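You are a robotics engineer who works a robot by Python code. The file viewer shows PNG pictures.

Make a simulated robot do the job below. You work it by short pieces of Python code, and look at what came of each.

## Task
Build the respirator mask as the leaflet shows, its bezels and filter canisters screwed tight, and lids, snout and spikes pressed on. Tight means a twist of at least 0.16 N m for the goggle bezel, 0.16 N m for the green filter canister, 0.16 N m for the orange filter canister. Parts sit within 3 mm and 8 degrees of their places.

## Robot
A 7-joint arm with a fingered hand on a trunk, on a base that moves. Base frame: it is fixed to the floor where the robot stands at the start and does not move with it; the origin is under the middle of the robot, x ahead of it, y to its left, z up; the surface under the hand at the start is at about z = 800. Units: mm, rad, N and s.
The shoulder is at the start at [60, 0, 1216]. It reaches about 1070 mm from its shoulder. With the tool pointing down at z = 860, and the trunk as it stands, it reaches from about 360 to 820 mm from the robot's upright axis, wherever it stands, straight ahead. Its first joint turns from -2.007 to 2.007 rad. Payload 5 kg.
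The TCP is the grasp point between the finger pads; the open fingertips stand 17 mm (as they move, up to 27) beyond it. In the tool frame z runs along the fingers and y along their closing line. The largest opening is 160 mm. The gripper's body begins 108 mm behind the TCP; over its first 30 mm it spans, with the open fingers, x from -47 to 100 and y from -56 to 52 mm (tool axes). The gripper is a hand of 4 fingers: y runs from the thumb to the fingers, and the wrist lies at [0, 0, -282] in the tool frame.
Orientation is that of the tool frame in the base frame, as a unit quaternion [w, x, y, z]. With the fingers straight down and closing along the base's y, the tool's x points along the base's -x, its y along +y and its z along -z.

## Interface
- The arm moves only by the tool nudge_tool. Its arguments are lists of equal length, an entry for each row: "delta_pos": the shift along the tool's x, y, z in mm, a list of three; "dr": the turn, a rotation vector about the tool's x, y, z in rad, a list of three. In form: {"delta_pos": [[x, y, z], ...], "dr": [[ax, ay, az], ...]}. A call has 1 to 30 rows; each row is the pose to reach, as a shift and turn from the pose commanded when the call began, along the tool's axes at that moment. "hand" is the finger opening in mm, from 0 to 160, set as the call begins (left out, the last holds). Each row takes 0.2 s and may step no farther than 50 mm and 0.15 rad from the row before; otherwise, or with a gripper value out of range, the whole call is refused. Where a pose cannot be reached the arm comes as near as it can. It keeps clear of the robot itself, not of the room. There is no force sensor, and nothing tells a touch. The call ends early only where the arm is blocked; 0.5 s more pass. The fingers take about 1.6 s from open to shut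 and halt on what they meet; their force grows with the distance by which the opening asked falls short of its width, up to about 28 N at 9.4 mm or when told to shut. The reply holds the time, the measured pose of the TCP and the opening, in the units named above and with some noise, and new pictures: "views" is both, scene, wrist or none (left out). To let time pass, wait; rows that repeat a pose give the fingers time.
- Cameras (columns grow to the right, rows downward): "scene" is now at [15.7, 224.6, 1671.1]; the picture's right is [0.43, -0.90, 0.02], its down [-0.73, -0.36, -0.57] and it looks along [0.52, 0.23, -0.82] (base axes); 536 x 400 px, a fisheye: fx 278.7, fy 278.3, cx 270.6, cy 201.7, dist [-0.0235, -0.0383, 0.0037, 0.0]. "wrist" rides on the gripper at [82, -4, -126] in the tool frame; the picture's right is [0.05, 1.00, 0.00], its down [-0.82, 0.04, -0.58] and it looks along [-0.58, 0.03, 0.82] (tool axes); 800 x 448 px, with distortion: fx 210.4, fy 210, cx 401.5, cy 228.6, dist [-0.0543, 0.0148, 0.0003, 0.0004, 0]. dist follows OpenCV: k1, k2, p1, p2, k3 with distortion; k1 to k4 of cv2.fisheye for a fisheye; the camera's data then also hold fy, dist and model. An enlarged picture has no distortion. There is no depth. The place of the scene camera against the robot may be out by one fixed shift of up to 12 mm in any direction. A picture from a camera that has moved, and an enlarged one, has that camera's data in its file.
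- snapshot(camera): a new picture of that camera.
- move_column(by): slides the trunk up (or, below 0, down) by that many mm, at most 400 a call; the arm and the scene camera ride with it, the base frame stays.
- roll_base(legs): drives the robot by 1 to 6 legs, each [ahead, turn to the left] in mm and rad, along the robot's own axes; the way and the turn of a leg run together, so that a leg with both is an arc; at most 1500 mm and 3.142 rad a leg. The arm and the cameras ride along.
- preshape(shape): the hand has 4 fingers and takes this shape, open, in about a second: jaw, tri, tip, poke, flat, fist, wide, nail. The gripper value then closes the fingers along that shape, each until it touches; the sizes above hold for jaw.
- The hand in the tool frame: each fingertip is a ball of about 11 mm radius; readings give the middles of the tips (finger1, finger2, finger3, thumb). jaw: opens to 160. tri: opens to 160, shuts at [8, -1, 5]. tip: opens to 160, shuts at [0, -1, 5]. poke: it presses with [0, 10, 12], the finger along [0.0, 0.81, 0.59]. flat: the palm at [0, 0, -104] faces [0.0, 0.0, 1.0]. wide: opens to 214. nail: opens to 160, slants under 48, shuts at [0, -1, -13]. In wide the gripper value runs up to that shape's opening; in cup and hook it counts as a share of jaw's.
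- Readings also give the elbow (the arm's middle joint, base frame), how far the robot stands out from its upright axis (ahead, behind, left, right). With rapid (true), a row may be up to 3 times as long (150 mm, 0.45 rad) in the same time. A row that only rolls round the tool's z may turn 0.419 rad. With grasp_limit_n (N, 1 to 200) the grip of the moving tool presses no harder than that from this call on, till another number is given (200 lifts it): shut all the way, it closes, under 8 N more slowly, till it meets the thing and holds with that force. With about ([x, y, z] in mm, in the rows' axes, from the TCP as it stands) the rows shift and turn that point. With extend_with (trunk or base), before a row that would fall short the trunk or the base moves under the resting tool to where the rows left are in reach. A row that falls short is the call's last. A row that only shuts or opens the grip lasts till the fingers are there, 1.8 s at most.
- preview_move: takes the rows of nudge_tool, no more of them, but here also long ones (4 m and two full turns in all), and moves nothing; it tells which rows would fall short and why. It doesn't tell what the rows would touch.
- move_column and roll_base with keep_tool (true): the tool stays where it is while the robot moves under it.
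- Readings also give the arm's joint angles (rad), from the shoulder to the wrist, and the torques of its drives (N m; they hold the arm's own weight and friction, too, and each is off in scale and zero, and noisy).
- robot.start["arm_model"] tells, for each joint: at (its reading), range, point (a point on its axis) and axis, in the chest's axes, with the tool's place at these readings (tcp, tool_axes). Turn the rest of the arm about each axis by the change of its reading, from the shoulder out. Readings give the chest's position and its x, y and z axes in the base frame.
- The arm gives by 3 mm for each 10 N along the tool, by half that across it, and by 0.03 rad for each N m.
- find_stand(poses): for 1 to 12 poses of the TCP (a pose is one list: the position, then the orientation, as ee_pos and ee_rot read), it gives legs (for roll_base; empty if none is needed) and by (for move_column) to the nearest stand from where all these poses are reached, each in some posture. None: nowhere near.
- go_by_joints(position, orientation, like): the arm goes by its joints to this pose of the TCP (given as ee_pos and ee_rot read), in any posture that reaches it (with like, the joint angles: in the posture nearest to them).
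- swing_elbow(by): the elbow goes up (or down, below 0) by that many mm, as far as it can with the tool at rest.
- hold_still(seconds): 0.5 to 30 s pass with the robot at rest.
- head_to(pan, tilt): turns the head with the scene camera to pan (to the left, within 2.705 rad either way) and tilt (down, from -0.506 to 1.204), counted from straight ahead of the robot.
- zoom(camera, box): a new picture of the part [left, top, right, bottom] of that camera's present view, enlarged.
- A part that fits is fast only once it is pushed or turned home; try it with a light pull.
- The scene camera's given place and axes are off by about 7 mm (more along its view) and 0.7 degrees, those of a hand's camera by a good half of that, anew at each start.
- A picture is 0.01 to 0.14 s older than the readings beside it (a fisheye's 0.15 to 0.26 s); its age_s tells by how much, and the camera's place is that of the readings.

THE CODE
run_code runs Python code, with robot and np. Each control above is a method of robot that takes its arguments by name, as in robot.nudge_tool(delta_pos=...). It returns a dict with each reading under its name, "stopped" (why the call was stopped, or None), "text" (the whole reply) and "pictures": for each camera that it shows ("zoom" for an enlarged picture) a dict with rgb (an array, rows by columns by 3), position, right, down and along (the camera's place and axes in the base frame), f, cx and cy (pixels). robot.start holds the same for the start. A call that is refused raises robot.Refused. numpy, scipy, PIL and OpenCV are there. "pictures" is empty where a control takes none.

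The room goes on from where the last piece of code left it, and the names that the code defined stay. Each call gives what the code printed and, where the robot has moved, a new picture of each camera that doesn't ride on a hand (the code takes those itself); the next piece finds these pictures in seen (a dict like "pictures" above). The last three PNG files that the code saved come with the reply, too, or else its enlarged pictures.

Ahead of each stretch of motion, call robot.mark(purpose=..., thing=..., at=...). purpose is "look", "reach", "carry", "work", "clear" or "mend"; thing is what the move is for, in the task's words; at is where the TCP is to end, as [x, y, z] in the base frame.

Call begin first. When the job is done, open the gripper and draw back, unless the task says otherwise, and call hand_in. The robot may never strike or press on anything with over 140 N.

Request:
begin()

```text
The code runs in /workdir/runs/start0.
t: 0.0
ee_pos: [501.3, -208.9, 1161.6]
ee_rot: [0.001, 0.0, 1.0, -0.001]
grip_width: 160.2
shape: jaw
fingertips: [[29.9, 90.4, 6.6], [0.2, 90.4, 6.9], [-29.3, 89.6, 7.8], [-0.2, -92.0, 3.9]]
joint angles: [0.681, 0.251, 0.225, 1.803, -0.407, 1.297, -2.377]
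joint torques: [-0.72, -22.15, 1.7, -10.02, -0.08, 0.07, -0.07]
elbow: [168.9, -77.5, 1583.3]
trunk travel left (down, up): [-825.0, 165.0]
robot x, y, heading: [1.5, 0.8, -0.003]
stands out: [568.0, 302.0, 348.0, 345.0]
chest position: [-1.0, 23.7, 1217.4]
chest axes: [[1.0, 0.0, 0.0002], [0.0, 0.9998, -0.0191], [-0.0002, 0.0191, 0.9998]]
head pan, tilt: [0.445, 0.951]
at 0 s; pictures: scene
```

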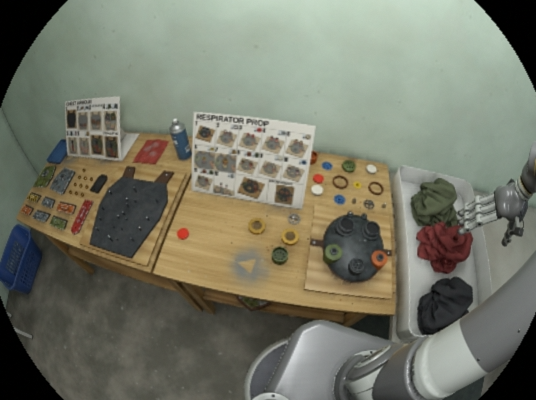

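```python
import numpy as np, json
from PIL import Image
print(robot.start.keys())
print(robot.start['arm_model'])
for k,v in robot.start['pictures'].items():
    print(k,{a:b for a,b in v.items() if a!='rgb'})
z=robot.zoom(camera='scene',box=[185,105,325,215])
print(z['text'])
p=z['pictures']['zoom']; print(p['rgb'].shape,{a:b for a,b in p.items() if a!='rgb'})
Image.fromarray(p['rgb']).save('z1.png')
z=robot.zoom(camera='scene',box=[295,145,405,300])
p=z['pictures']['zoom']; Image.fromarray(p['rgb']).save('z2.png')
z=robot.zoom(camera='scene',box=[215,195,325,290])
p=z['pictures']['zoom']; Image.fromarray(p['rgb']).save('z3.png')
```

```text
dict_keys(['stopped', 'text', 't', 'ee_pos', 'ee_rot', 'grip_width', 'shape', 'fingertips', 'joint angles', 'joint torques', 'elbow', 'trunk travel left (down, up)', 'robot x, y, heading', 'stands out', 'chest position', 'chest axes', 'head pan, tilt', 'pictures', 'arm_model'])
{'at': [0.6812, 0.2508, 0.22445, 1.8024, -0.40666, 1.29695, -2.37627], 'range': [[-1.95477, 1.95477], [-0.31416, 2.70526], [-2.56563, 2.56563], [0.03491, 2.56563], [-2.86234, 2.86234], [-2.86234, 2.86234], [-3.00197, 3.00197]], 'point': [[60.3, -21.2, -102.6], [60.3, -23.1, -2.6], [82.7, -43.4, 109.4], [169.5, -107.2, 361.0], [286.3, -163.7, 337.4], [501.7, -261.6, 213.1], [501.8, -259.1, 143.2]], 'axis': [[-0.0002, 0.0191, -0.9998], [0.6297, 0.7767, 0.0146], [0.193, -0.1747, 0.9655], [0.4465, 0.8919, 0.0721], [0.8061, -0.366, -0.465], [0.6253, 0.6173, -0.4774], [0.0015, 0.0358, -0.9994]], 'slides': [False, False, False, False, False, False, False], 'tcp': [502.2, -251.5, -68.4], 'tool_axes': [[-1.0, 0.0002, -0.0015], [0.0001, 0.9994, 0.0358], [0.0015, 0.0358, -0.9994]]}
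scene {'position': array([  15.7,  224.6, 1671.1]), 'right': array([ 0.4302, -0.9026,  0.0173]), 'down': array([-0.7347, -0.3612, -0.5743]), 'along': array([ 0.5246,  0.2344, -0.8184]), 'f': 278.7, 'cx': 270.6, 'cy': 201.7, 'fy': 278.3, 'dist': array([-0.0235, -0.0383,  0.0037,  0.    ]), 'model': 'fisheye', 'age_s': 0.188}
wrist {'position': array([ 421. , -212.2, 1285.4]), 'right': array([-0.0522,  0.9987, -0.0027]), 'down': array([0.8148, 0.0442, 0.5781]), 'along': array([ 0.5774,  0.028 , -0.816 ]), 'f': 210.4, 'cx': 401.5, 'cy': 228.6, 'fy': 210.0, 'dist': array([-0.0543,  0.0148,  0.0003,  0.0004,  0.    ]), 'model': 'radial', 'age_s': 0.053}
3.55 times; it has an f, cx and cy of its own
(536, 536, 3) {'position': array([  15.7,  224.6, 1671.1]), 'right': array([ 0.4302, -0.9026,  0.0173]), 'down': array([-0.7347, -0.3612, -0.5743]), 'along': array([ 0.5246,  0.2344, -0.8184]), 'f': 990.6, 'cx': 330.3, 'cy': 430.3, 'age_s': 0.188}
at 0 s; pictures: z1.png, z2.png, z3.png
```

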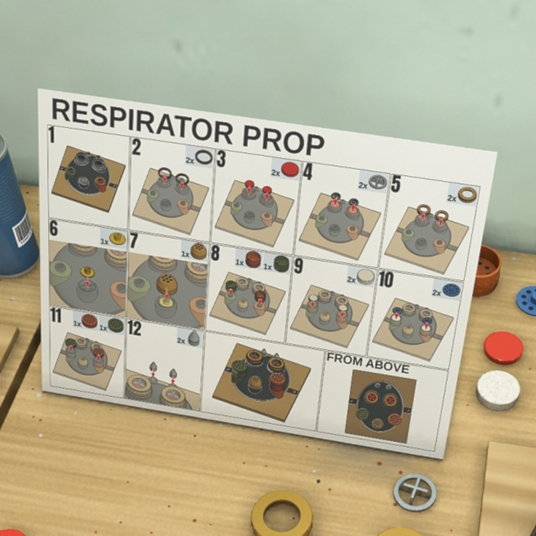

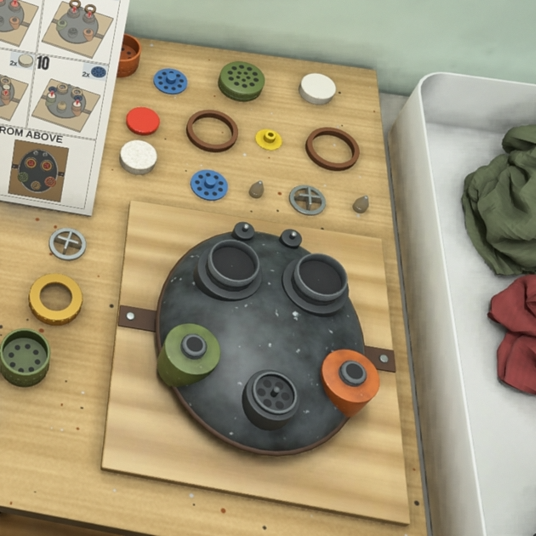

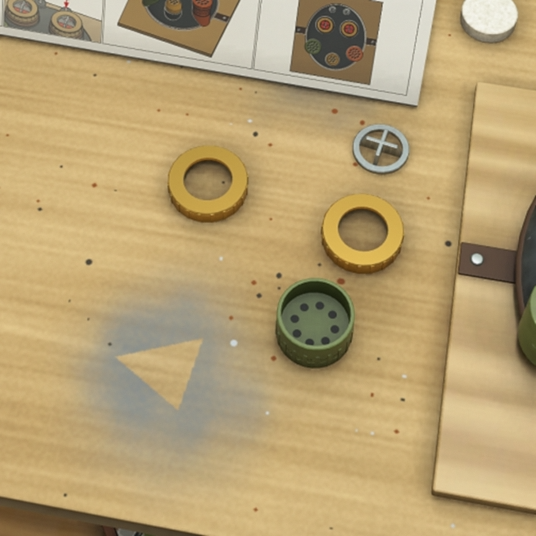

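```python
def zm(box,name,cam='scene',up=2):
    z=robot.zoom(camera=cam,box=box)
    p=z['pictures']['zoom']
    im=Image.fromarray(p['rgb'])
    if up!=1: im=im.resize((int(im.width*up),int(im.height*up)),Image.LANCZOS)
    im.save(name); print(name,z['text'],p['rgb'].shape)
    return p
zm([190,118,265,193],'z1.png');zm([245,125,320,200],'z2.png');zm([190,140,265,215],'z3.png')
```

```text
z1.png 6.63 times; it has an f, cx and cy of its own (536, 536, 3)
z2.png 6.84 times; it has an f, cx and cy of its own (536, 536, 3)
z3.png 6.79 times; it has an f, cx and cy of its own (536, 536, 3)
at 0 s; pictures: z1.png, z2.png, z3.png
```

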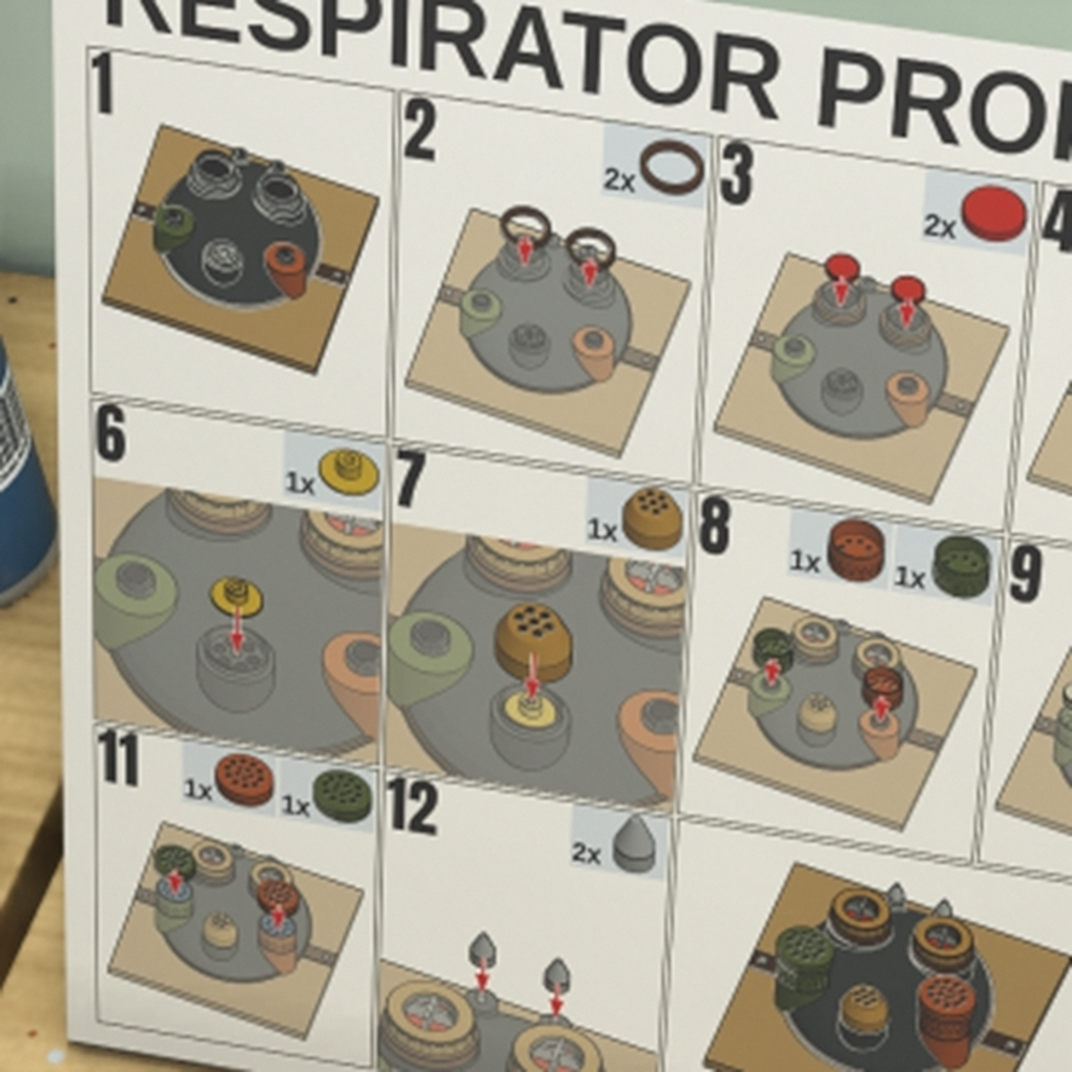

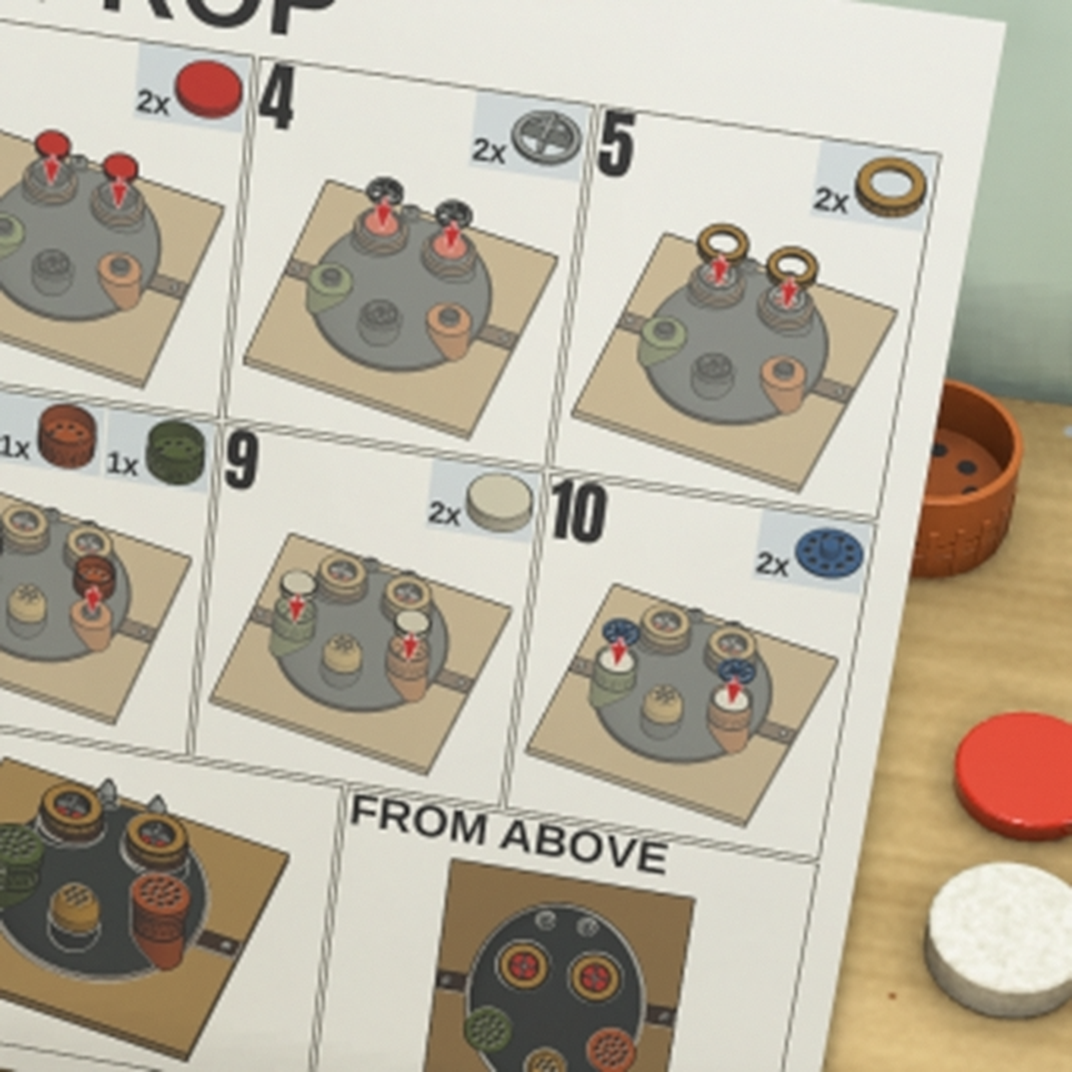

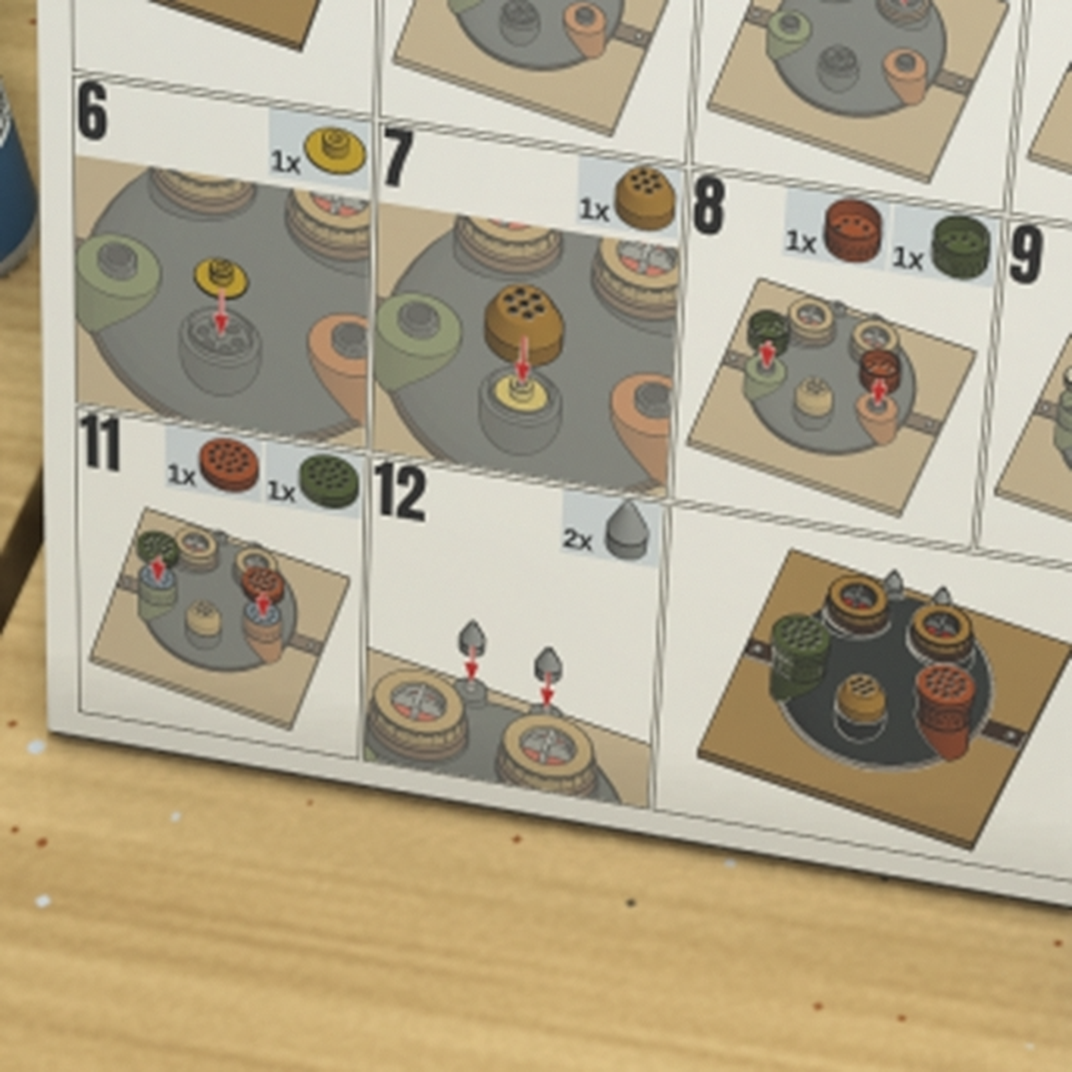

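```python
s=robot.snapshot(camera='wrist')
Image.fromarray(s['pictures']['wrist']['rgb']).resize((1600,896),Image.LANCZOS).save('z1.png')
zm([20,90,200,270],'z2.png');zm([150,200,330,380],'z3.png')
```

```text
z2.png 1.41 times; it has an f, cx and cy of its own (536, 536, 3)
z3.png 2.25 times; it has an f, cx and cy of its own (536, 536, 3)
at 0 s; pictures: z1.png, z2.png, z3.png
```

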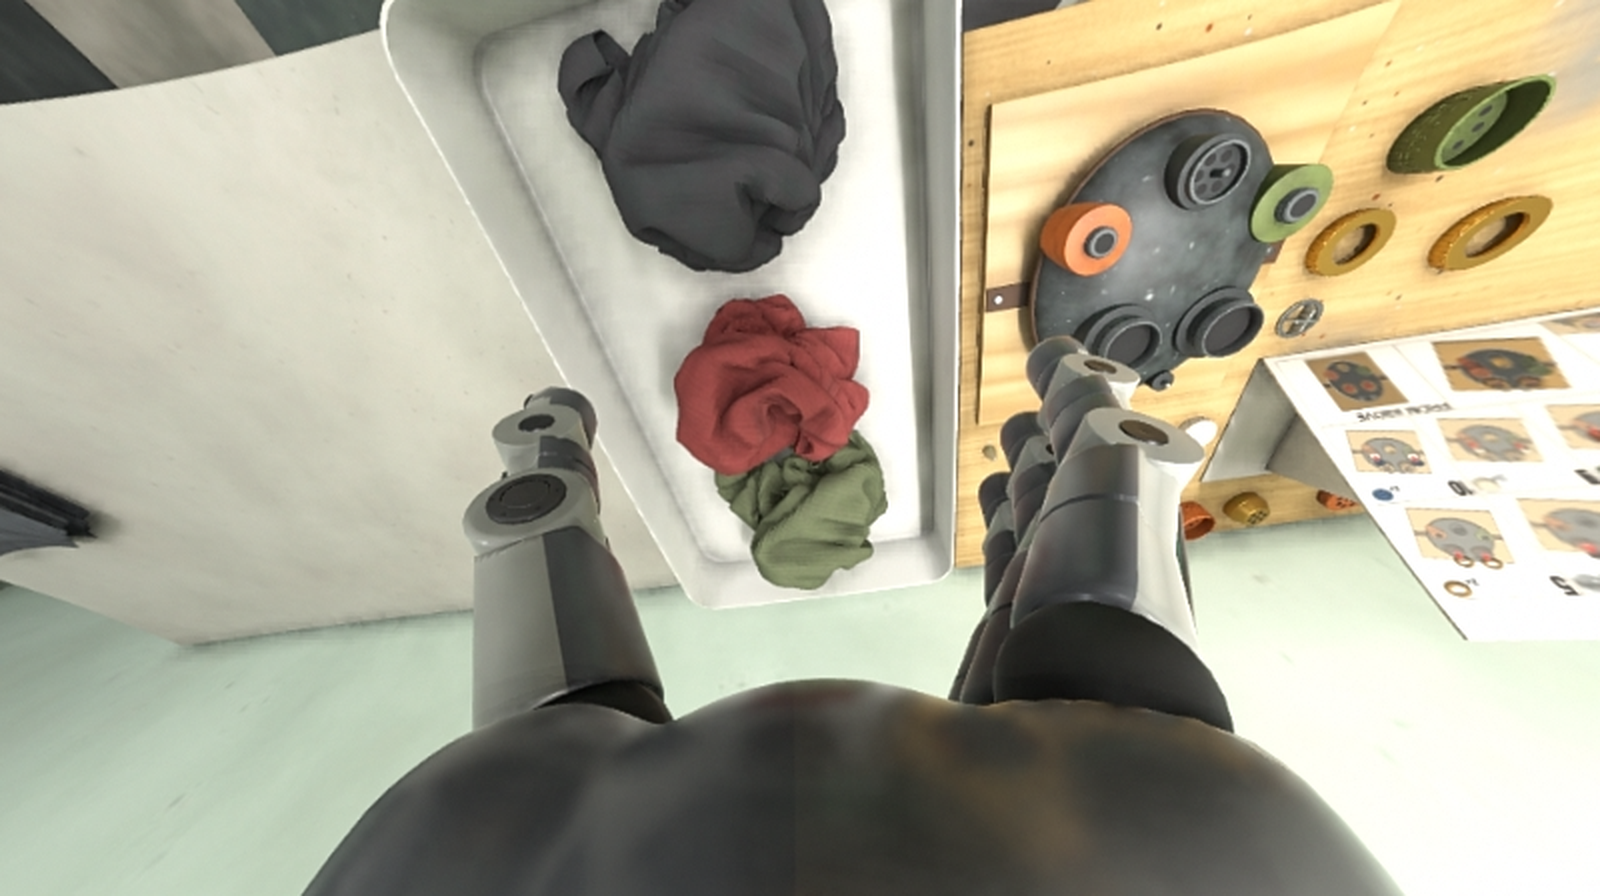

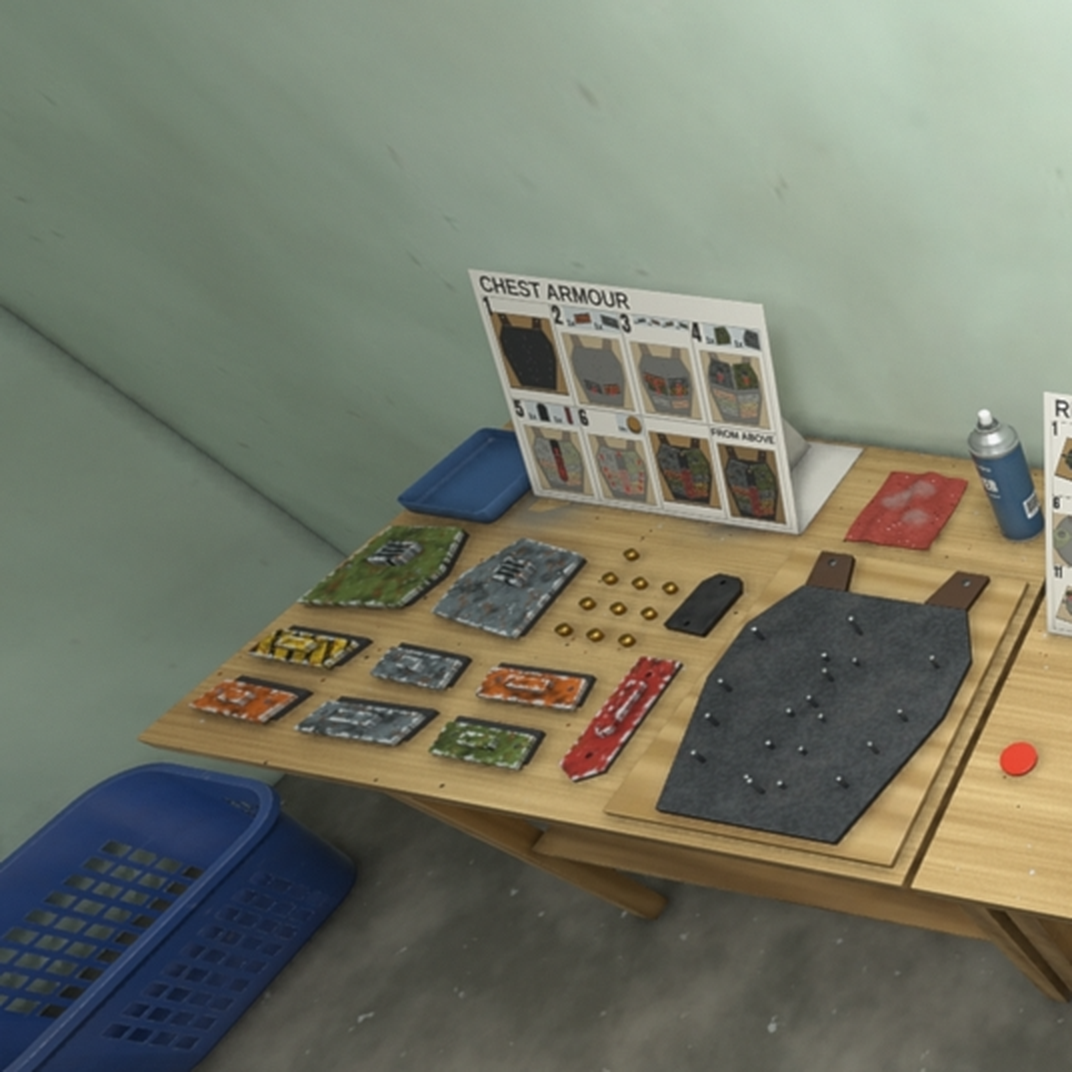

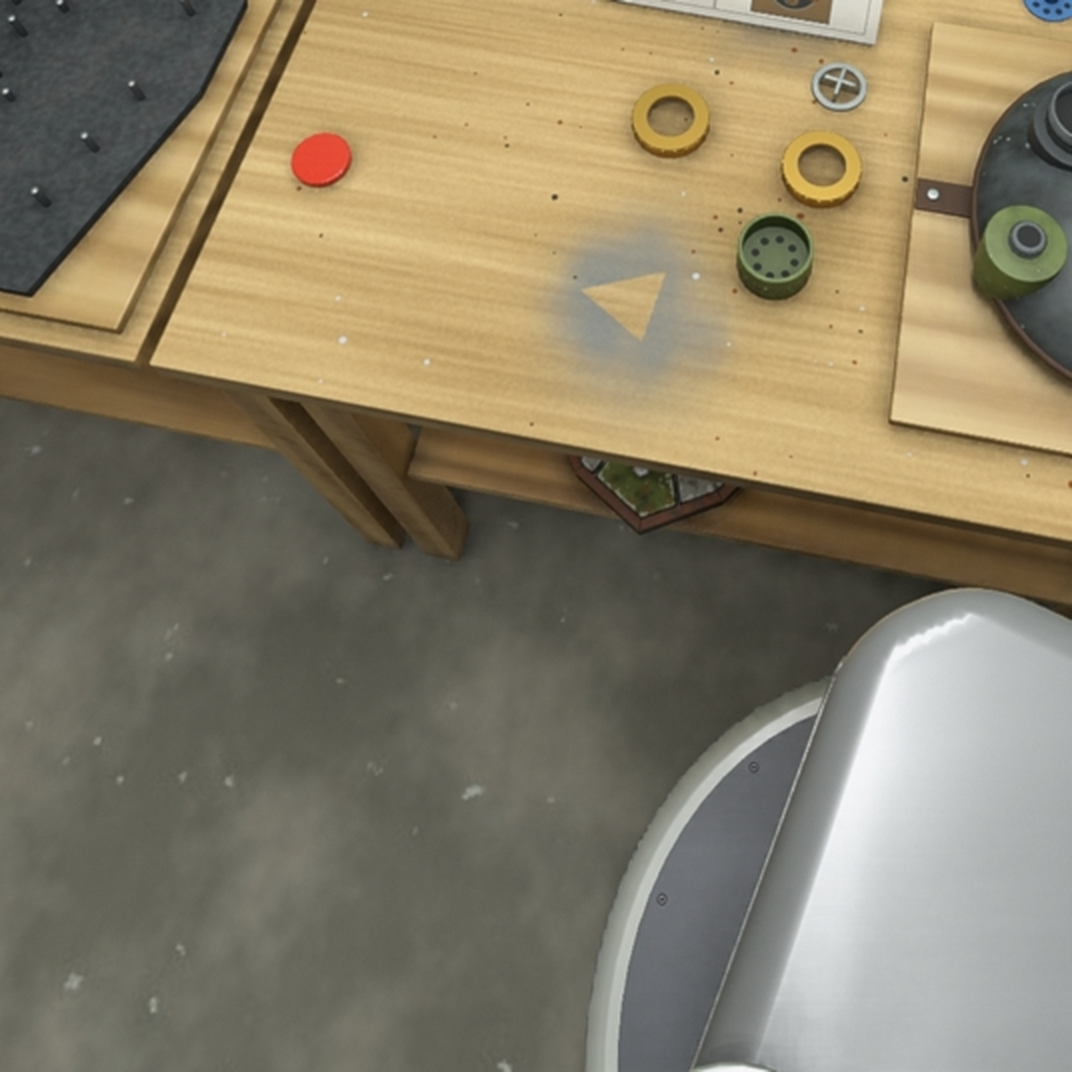

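```python
import cv2, pickle
from scipy.spatial.transform import Rotation as Rot
from scipy.optimize import least_squares
def camR(p): return np.array([p['right'],p['down'],p['along']],float).T
def ray(p,uv):
    uv=np.atleast_2d(np.array(uv,float))
    fy=p.get('fy',p['f'])
    K=np.array([[p['f'],0,p['cx']],[0,fy,p['cy']],[0,0,1.]])
    m=p.get('model')
    if m=='fisheye': n=cv2.fisheye.undistortPoints(uv[:,None,:],K,np.array(p['dist'],float))[:,0]
    elif m=='radial': n=cv2.undistortPointsIter(uv[:,None,:],K,np.array(p['dist'],float),None,None,(3,100,1e-9))[:,0]
    else: n=(uv-[p['cx'],p['cy']])/[p['f'],fy]
    d=np.c_[n,np.ones(len(n))]@camR(p).T
    return d/np.linalg.norm(d,axis=1)[:,None]
def proj(p,X):
    X=np.atleast_2d(np.array(X,float))
    c=(X-p['position'])@np.linalg.inv(camR(p)).T
    fy=p.get('fy',p['f'])
    n=c[:,:2]/c[:,2:3]; m=p.get('model')
    if m=='fisheye':
        r=np.linalg.norm(n,axis=1); th=np.arctan(r); k=p['dist']
        td=th*(1+k[0]*th**2+k[1]*th**4+k[2]*th**6+k[3]*th**8); n=n*(td/np.maximum(r,1e-9))[:,None]
    elif m=='radial':
        k=p['dist']; r2=(n**2).sum(1); x,y=n.T
        rad=1+k[0]*r2+k[1]*r2**2+k[4]*r2**3
        n=np.c_[x*rad+2*k[2]*x*y+k[3]*(r2+2*x*x), y*rad+k[2]*(r2+2*y*y)+2*k[3]*x*y]
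    return n*[p['f'],fy]+[p['cx'],p['cy']]
def hit(p,uv,z):
    d=ray(p,uv); t=(z-p['position'][2])/d[:,2]
    return p['position']+d*t[:,None]
def tri(obs):
    A=np.zeros((3,3));b=np.zeros(3)
    for p,uv in obs:
        d=ray(p,uv)[0];M=np.eye(3)-np.outer(d,d);A+=M;b+=M@p['position']
    X=np.linalg.solve(A,b)
    return X,[np.linalg.norm(np.cross(X-p['position'],ray(p,uv)[0])) for p,uv in obs]
np.set_printoptions(precision=1,suppress=True,linewidth=200)
S0=robot.start['pictures']['scene']; W0=s['pictures']['wrist']
PA=zm([305,150,395,215],'z1.png'); PB=zm([305,205,395,295],'z2.png'); PC=zm([480,40,700,220],'z3.png',cam='wrist')
```

```text
z1.png 5.27 times; it has an f, cx and cy of its own (536, 536, 3)
z2.png 5.03 times; it has an f, cx and cy of its own (536, 536, 3)
z3.png 2.36 times; it has an f, cx and cy of its own (448, 800, 3)
at 0 s; pictures: z1.png, z2.png, z3.png
```

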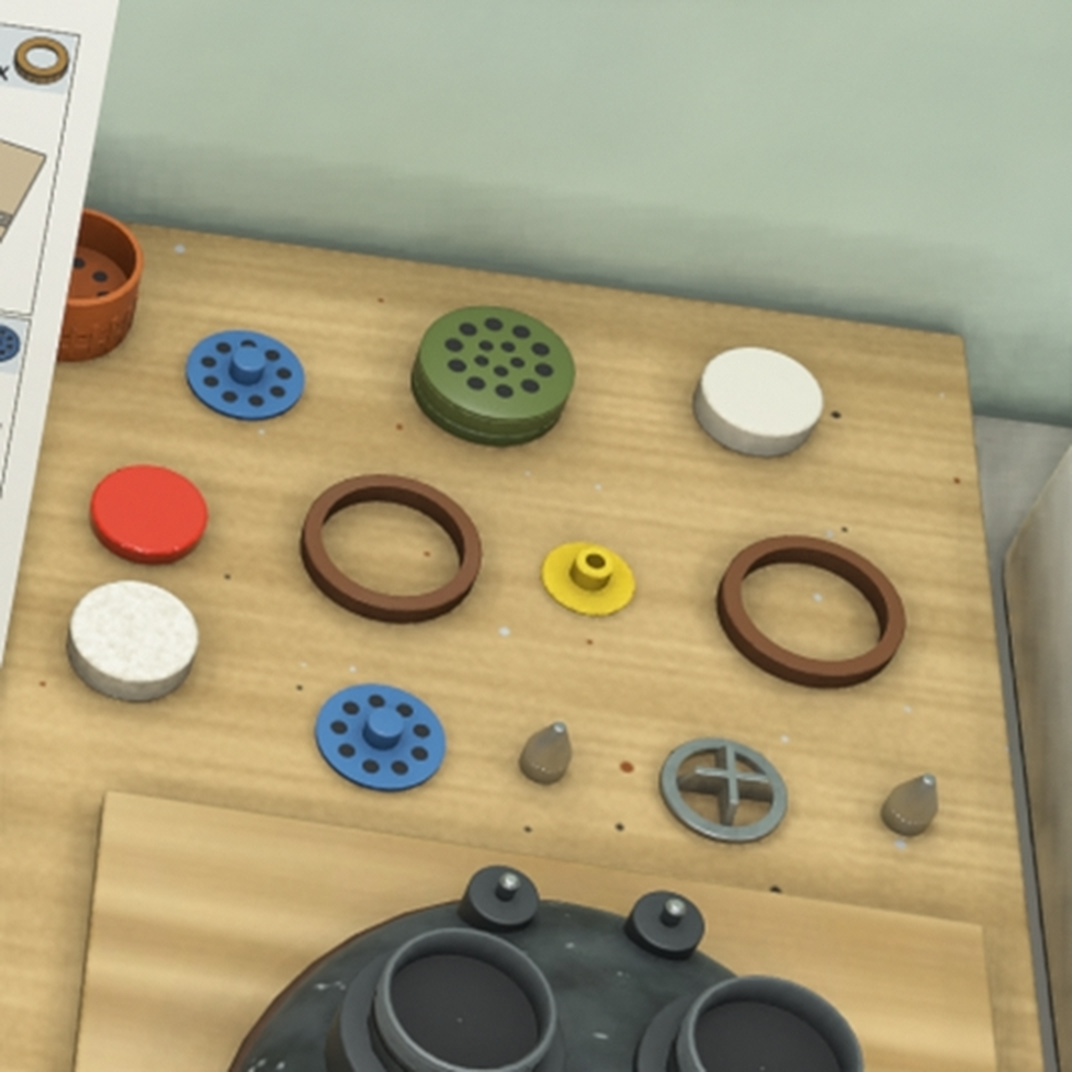

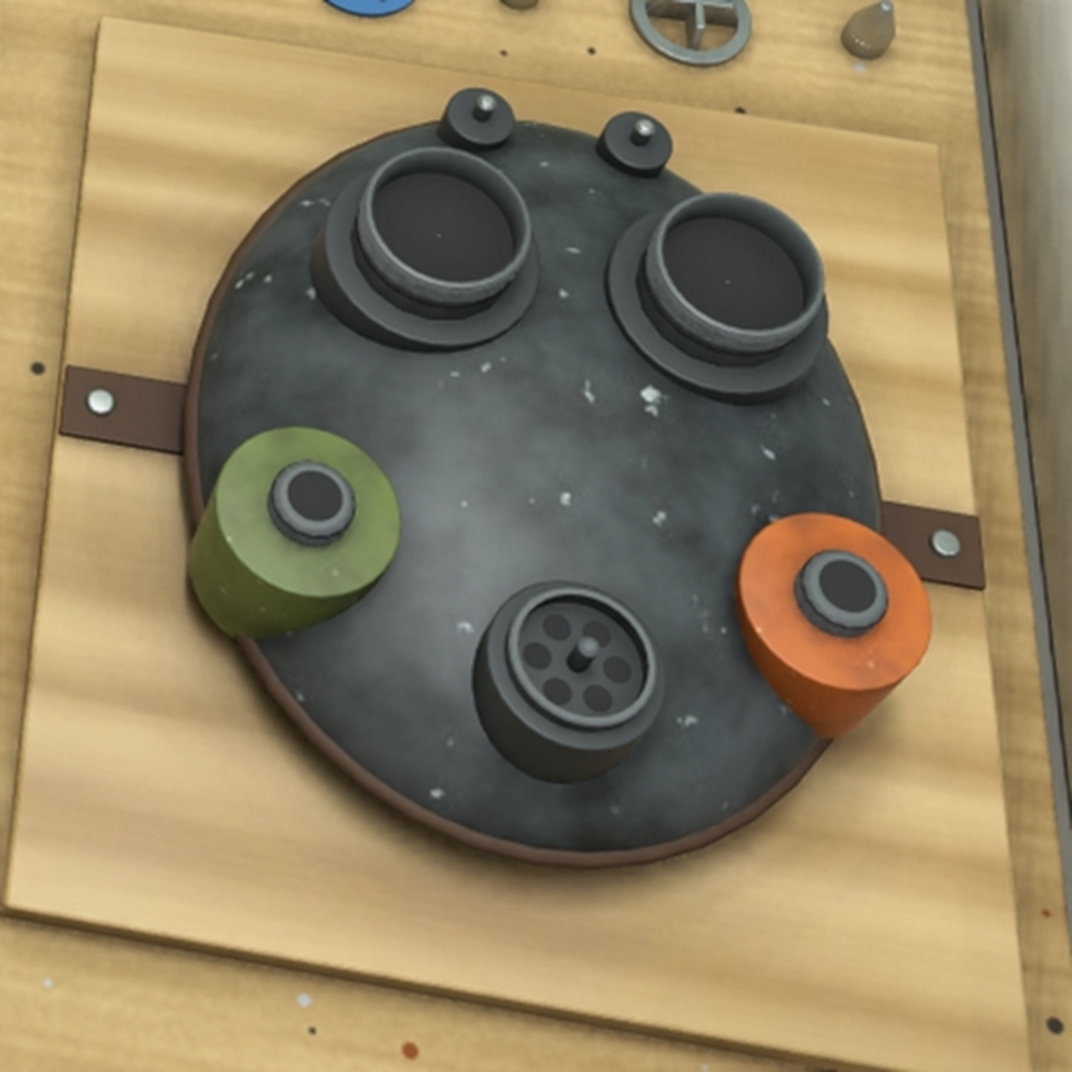

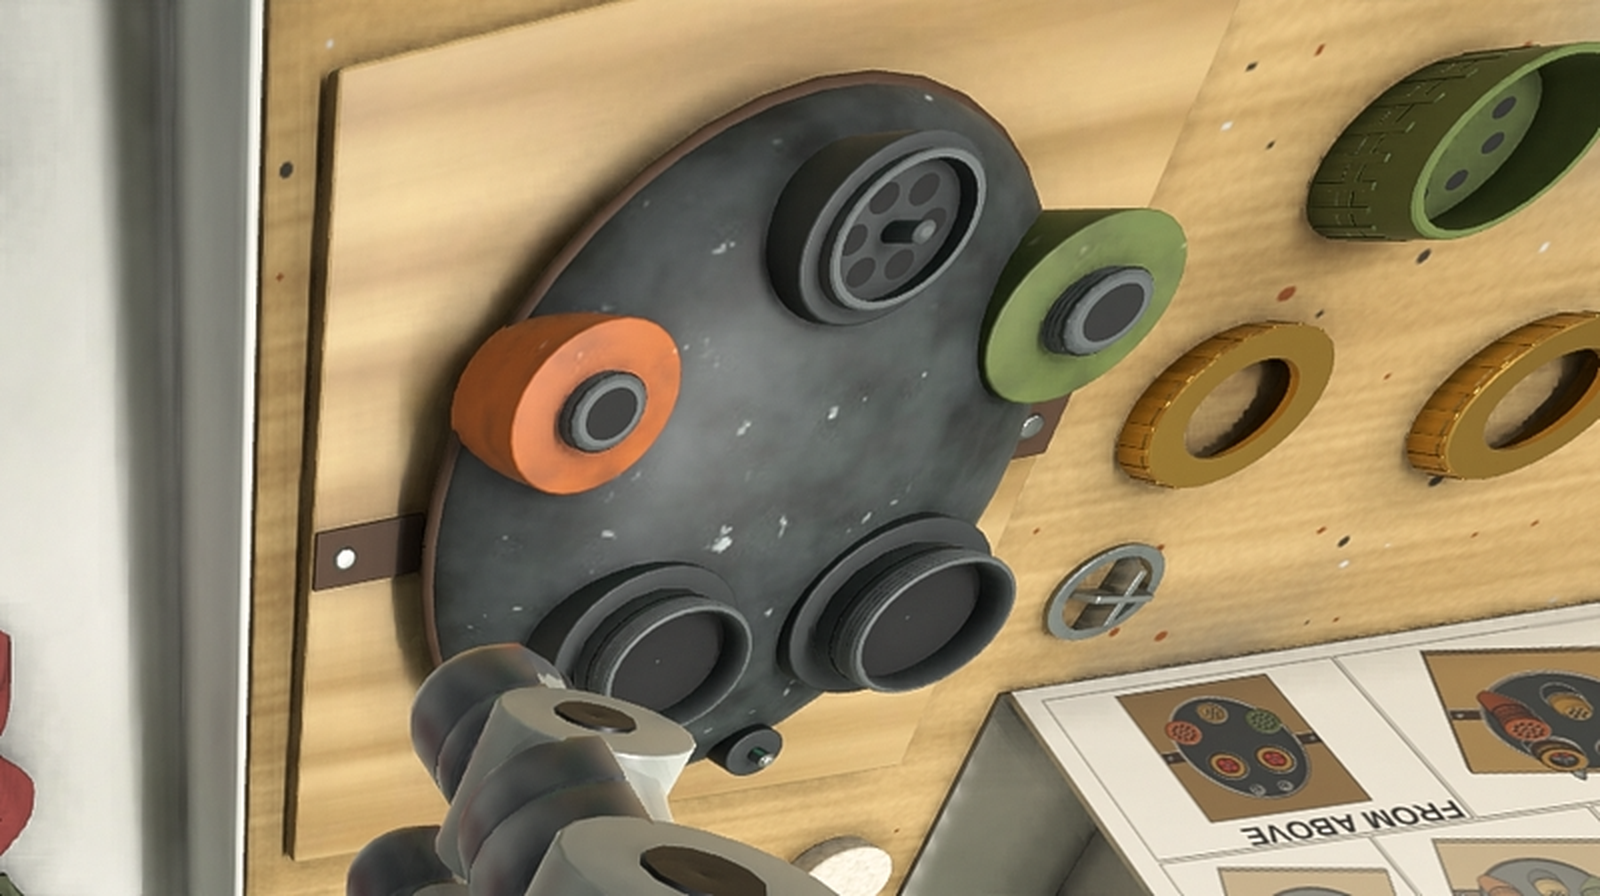

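```python
def h(u,v): return [(u+.5)/2-.5,(v+.5)/2-.5]
cor={'rivL':((100,401),(1031,426)),'rivR':((945,543),(345,558)),'gnip':((314,497),(1114,309)),'onip':((846,589),(613,410)),
'pin':((588,648),(926,230)),'gL':((439,235),(906,618)),'gR':((729,282),(657,661)),'spL':((486,102),(765,760)),'tab1':((1055,1025),(286,170)),'tab2':((1046,913),(280,276)),
'm1':((566,497),(833,412)),'m2':((659,517),(743,428)),'m3':((650,395),(722,544)),'m4':((686,720),(722,246))}
for k,(a,b) in cor.items():
    X,e=tri([(PB,h(*a)),(PC,h(*b))]); print(k,X,np.array(e))
pa={'ocan':(88,300),'blue1':(245,375),'glid':(493,385),'white1':(758,412),'red1':(149,517),'ring1':(391,552),'yel':(588,578),'ring2':(811,614),'white2':(133,648),'blue2':(380,737),'sp1':(544,760),'gr1':(723,790),'sp2':(906,812),'corner':(962,337),'edge':(135,226)}
for k,a in pa.items(): print(k,hit(PA,h(*a),800)[0])
for k,a in {'red2':(183,234),'bez1':(257,227),'bez2':(290,238),'gr2':(294,219),'gcan':(280,257),'leafBL':(192,196),'leafBR':(302,212)}.items(): print(k,hit(S0,a,800)[0])
```

```text
rivL [461.7 257.8 837.6] [2.4 2.4]
rivR [527.9  -3.9 842.9] [4.6 4.6]
gnip [421.8 186.7 907.9] [2.7 2.7]
onip [459.1  38.3 911.1] [3.7 3.7]
pin [405.5 103.  919.2] [2.6 2.6]
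gL [520.5 179.2 913.5] [3.2 3.2]
gR [541.7  93.5 915.3] [3.9 3.9]
spL [588.1 178.5 894.8] [3.9 3.9]
tab1 [396.6 -64.9 832.5] [3.1 3.1]
tab2 [428.7 -57.4 831.6] [3.7 3.7]
m1 [456.2 118.5 903.9] [3.4 3.4]
m2 [462.8  91.6 902.5] [3.4 3.4]
m3 [500.5 104.2 903.8] [3.5 3.5]
m4 [412.2  66.2 887.8] [3.3 3.3]
ocan [862.5 406.8 800. ]
blue1 [851.8 335.8 800. ]
glid [891.  244.6 800. ]
white1 [924.2 145.3 800. ]
red1 [764.7 345.3 800. ]
ring1 [789.5 255.9 800. ]
yel [810.7 184.3 800. ]
ring2 [831.2 103.5 800. ]
white2 [701.9 329.1 800. ]
blue2 [703.4 233.7 800. ]
sp1 [720.  176.6 800. ]
gr1 [735.8 114.4 800. ]
sp2 [755.5  52.3 800. ]
corner [1002.1   79.6  800. ]
edge [911.2 404.  800. ]
red2 [303.  698.9 800. ]
bez1 [451.9 470.1 800. ]
bez2 [462.8 345.2 800. ]
gr2 [541.8 363.3 800. ]
gcan [380.7 346.5 800. ]
leafBL [461.4 765.9 800. ]
leafBR [583.4 348.1 800. ]
at 0 s; pictures: none, as the robot has not moved
```

```python
PD=zm([570,160,800,330],'z1.png',cam='wrist'); PE=zm([180,95,330,225],'z2.png'); PF=zm([230,230,420,400],'z3.png')
for k,a in pa.items(): print(k,hit(PA,h(*a),832)[0])
for k,a in {'red2':(183,234),'bez1':(257,227),'bez2':(290,238),'gr2':(294,219),'gcan':(280,257),'leafBL':(192,196),'leafBR':(302,212),'e1':(157,277),'e2':(393,315)}.items(): print(k,hit(S0,a,832)[0])
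```

```text
z1.png 2.51 times; it has an f, cx and cy of its own (448, 800, 3)
z2.png 3.27 times; it has an f, cx and cy of its own (536, 536, 3)
z3.png 1.92 times; it has an f, cx and cy of its own (536, 536, 3)
ocan [831.4 400.1 832. ]
blue1 [821.1 331.7 832. ]
glid [858.9 243.8 832. ]
white1 [890.8 148.2 832. ]
red1 [737.2 340.9 832. ]
ring1 [761.1 254.7 832. ]
yel [781.5 185.8 832. ]
ring2 [801.2 107.9 832. ]
white2 [676.7 325.3 832. ]
blue2 [678.1 233.3 832. ]
sp1 [694.1 178.4 832. ]
gr1 [709.3 118.5 832. ]
sp2 [728.3  58.7 832. ]
corner [965.9  84.9 832. ]
edge [878.3 397.5 832. ]
red2 [292.4 681.5 832. ]
bez1 [435.9 461.1 832. ]
bez2 [446.4 340.8 832. ]
gr2 [522.4 358.2 832. ]
gcan [367.3 342.  832. ]
leafBL [445.1 746.  832. ]
leafBR [562.5 343.5 832. ]
e1 [111.3 671.7 832. ]
e2 [323.8 -82.9 832. ]
at 0 s; pictures: z1.png, z2.png, z3.png
```

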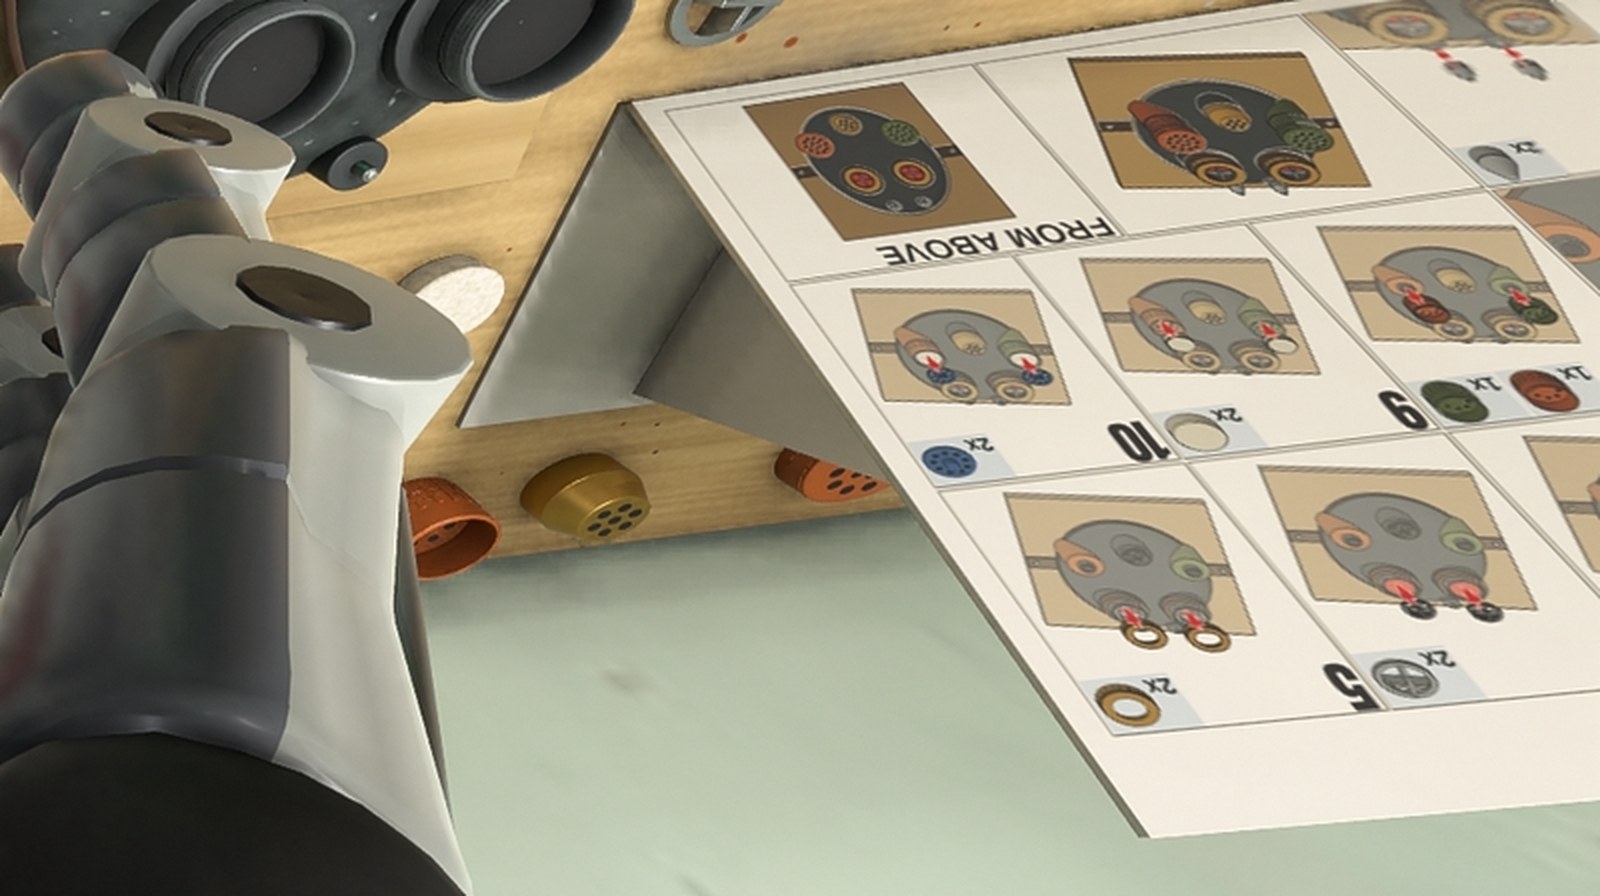

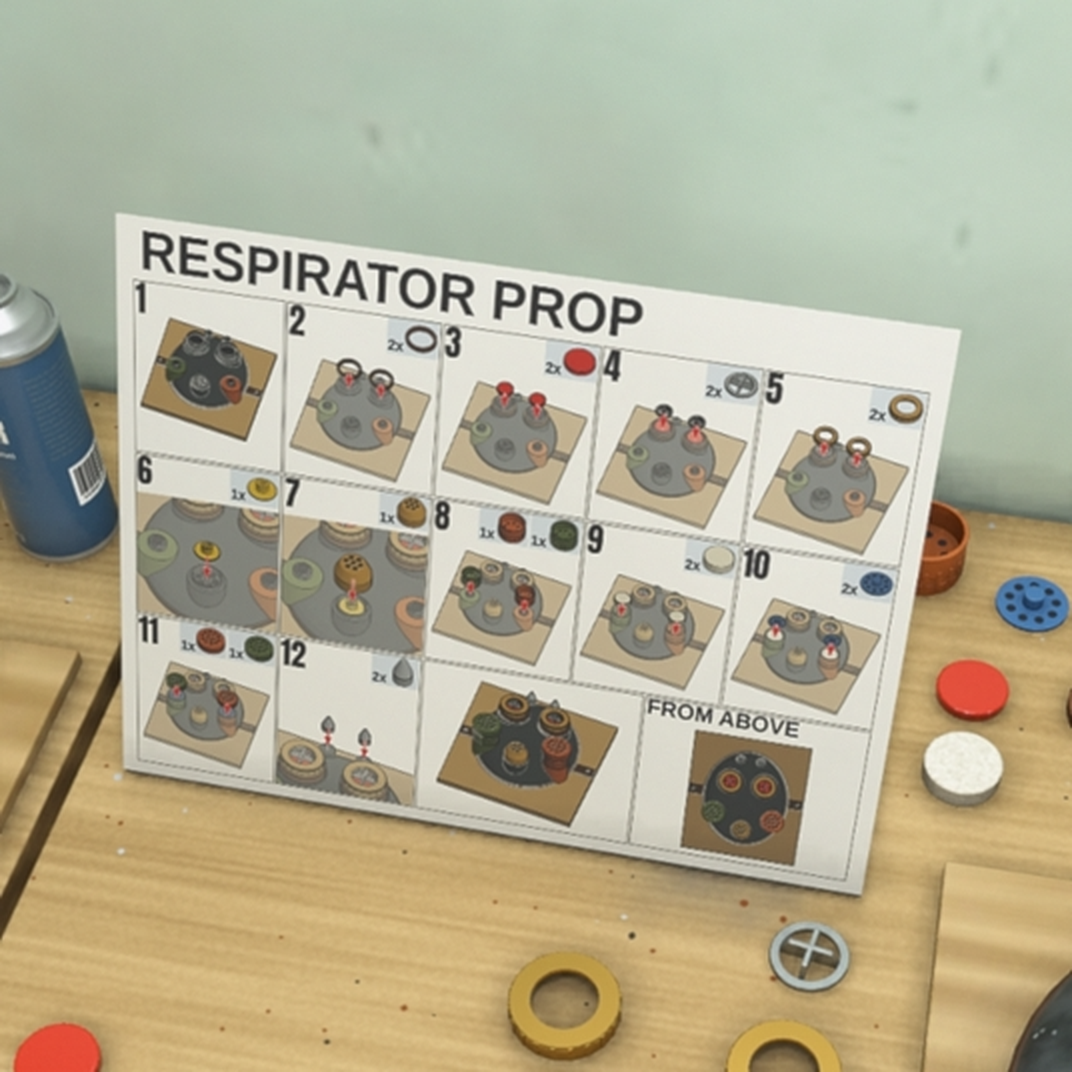

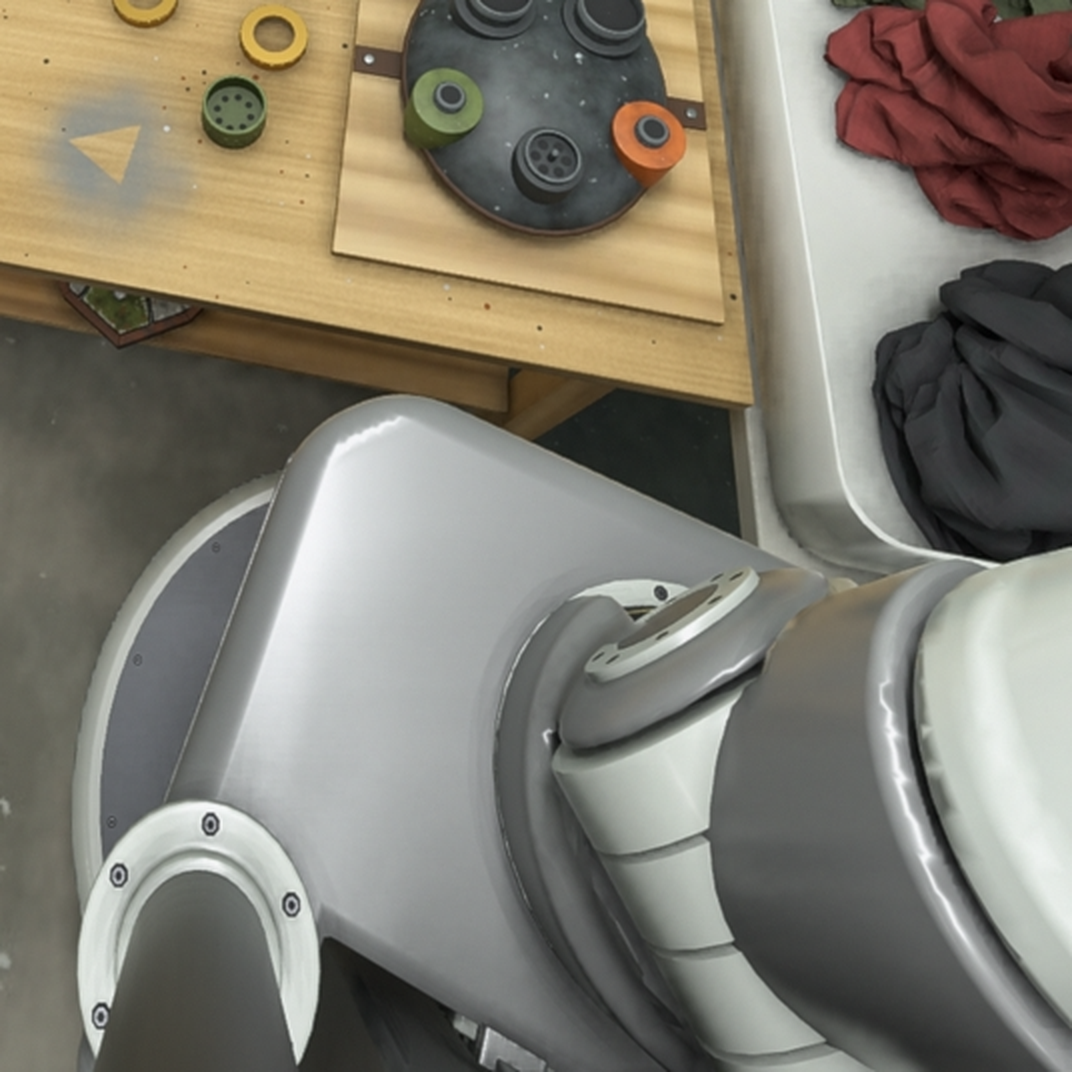

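```python
print('TR',tri([(PE,h(961,330)),(PD,h(1145,838))]))
print('BR',tri([(PE,h(862,893)),(PD,h(632,100))]))
print('TL at z', [hit(PE,h(116,213),z)[0] for z in (1090,1100,1110)])
for k,a in {'foot':(459,427),'snout':(570,492),'olid':(830,470),'ocan':(430,505),'strut':(637,394),'wall':(650,540)}.items(): print(k,hit(PD,h(*a),832)[0])
print('shelf', [hit(PF,h(400,398),z)[0] for z in (150,200,300,400)], hit(PF,h(750,405),832),hit(PF,h(0,265),832))
def quat(R): q=Rot.from_matrix(R).as_quat(); return [float(q[3]),float(q[0]),float(q[1]),float(q[2])]
def Rq(q): return Rot.from_quat([q[1],q[2],q[3],q[0]]).as_matrix()
def Rdown(yaw): return Rot.from_euler('z',yaw).as_matrix()@np.diag([-1.,1,-1])
for k,P in {'white1':(890,148,842),'glid':(860,244,845),'blue1':(821,332,842),'ocan':(830,400,850),'snout':(800,500,850),'olid':(760,640,850),'red2':(292,681,842),'ring2':(801,108,842),'snoutseat':(405,103,930)}.items():
    r=robot.find_stand(poses=[list(P)+quat(Rdown(0.27))]); print(k,r['text'][:300])
```

```text
TR (array([ 730.5,  388.7, 1086.2]), [np.float64(2.3884887540714046), np.float64(2.388488754071518)])
BR (array([575.1, 347.1, 823.6]), [np.float64(3.3314587898998016), np.float64(3.331458789899659)])
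TL at z [array([ 621. ,  806.1, 1090. ]), array([ 610.6,  796.1, 1100. ]), array([ 600.2,  786.1, 1110. ])]
foot [754.  372.1 832. ]
snout [796.7 465.  832. ]
olid [772.7 599.6 832. ]
ocan [810.9 391.1 832. ]
strut [726.9 453.  832. ]
wall [831.1 538.2 832. ]
shelf [array([387.3,  78.3, 150. ]), array([375.1,  83.1, 200. ]), array([350.6,  92.7, 300. ]), array([326.2, 102.4, 400. ])] [[326.6 -87.3 832. ]] [[176.5 453.9 832. ]]
white1 legs: [[0.0, 0.927], [375.0, 0.0], [0.0, -0.665]]
by: -100.0
glid legs: [[0.0, 0.927], [375.0, 0.0], [0.0, -0.665]]
by: 0.0
blue1 legs: [[0.0, 0.983], [270.4, 0.0], [0.0, -0.983]]
by: 0.0
ocan legs: [[0.0, 1.107], [335.4, 0.0], [0.0, -1.107]]
by: 0.0
snout legs: [[0.0, 1.107], [335.4, 0.0], [0.0, -1.107]]
by: 0.0
olid legs: [[0.0, 0.927], [375.0, 0.0], [0.0, -0.665]]
by: 0.0
red2 legs: [[0.0, -1.571], [-150.0, 0.0], [0.0, 1.571]]
by: 0.0
ring2 legs: [[0.0, 0.983], [270.4, 0.0], [0.0, -0.983]]
by: 0.0
snoutseat legs: []
by: 0.0
at 0 s; pictures: scene
```

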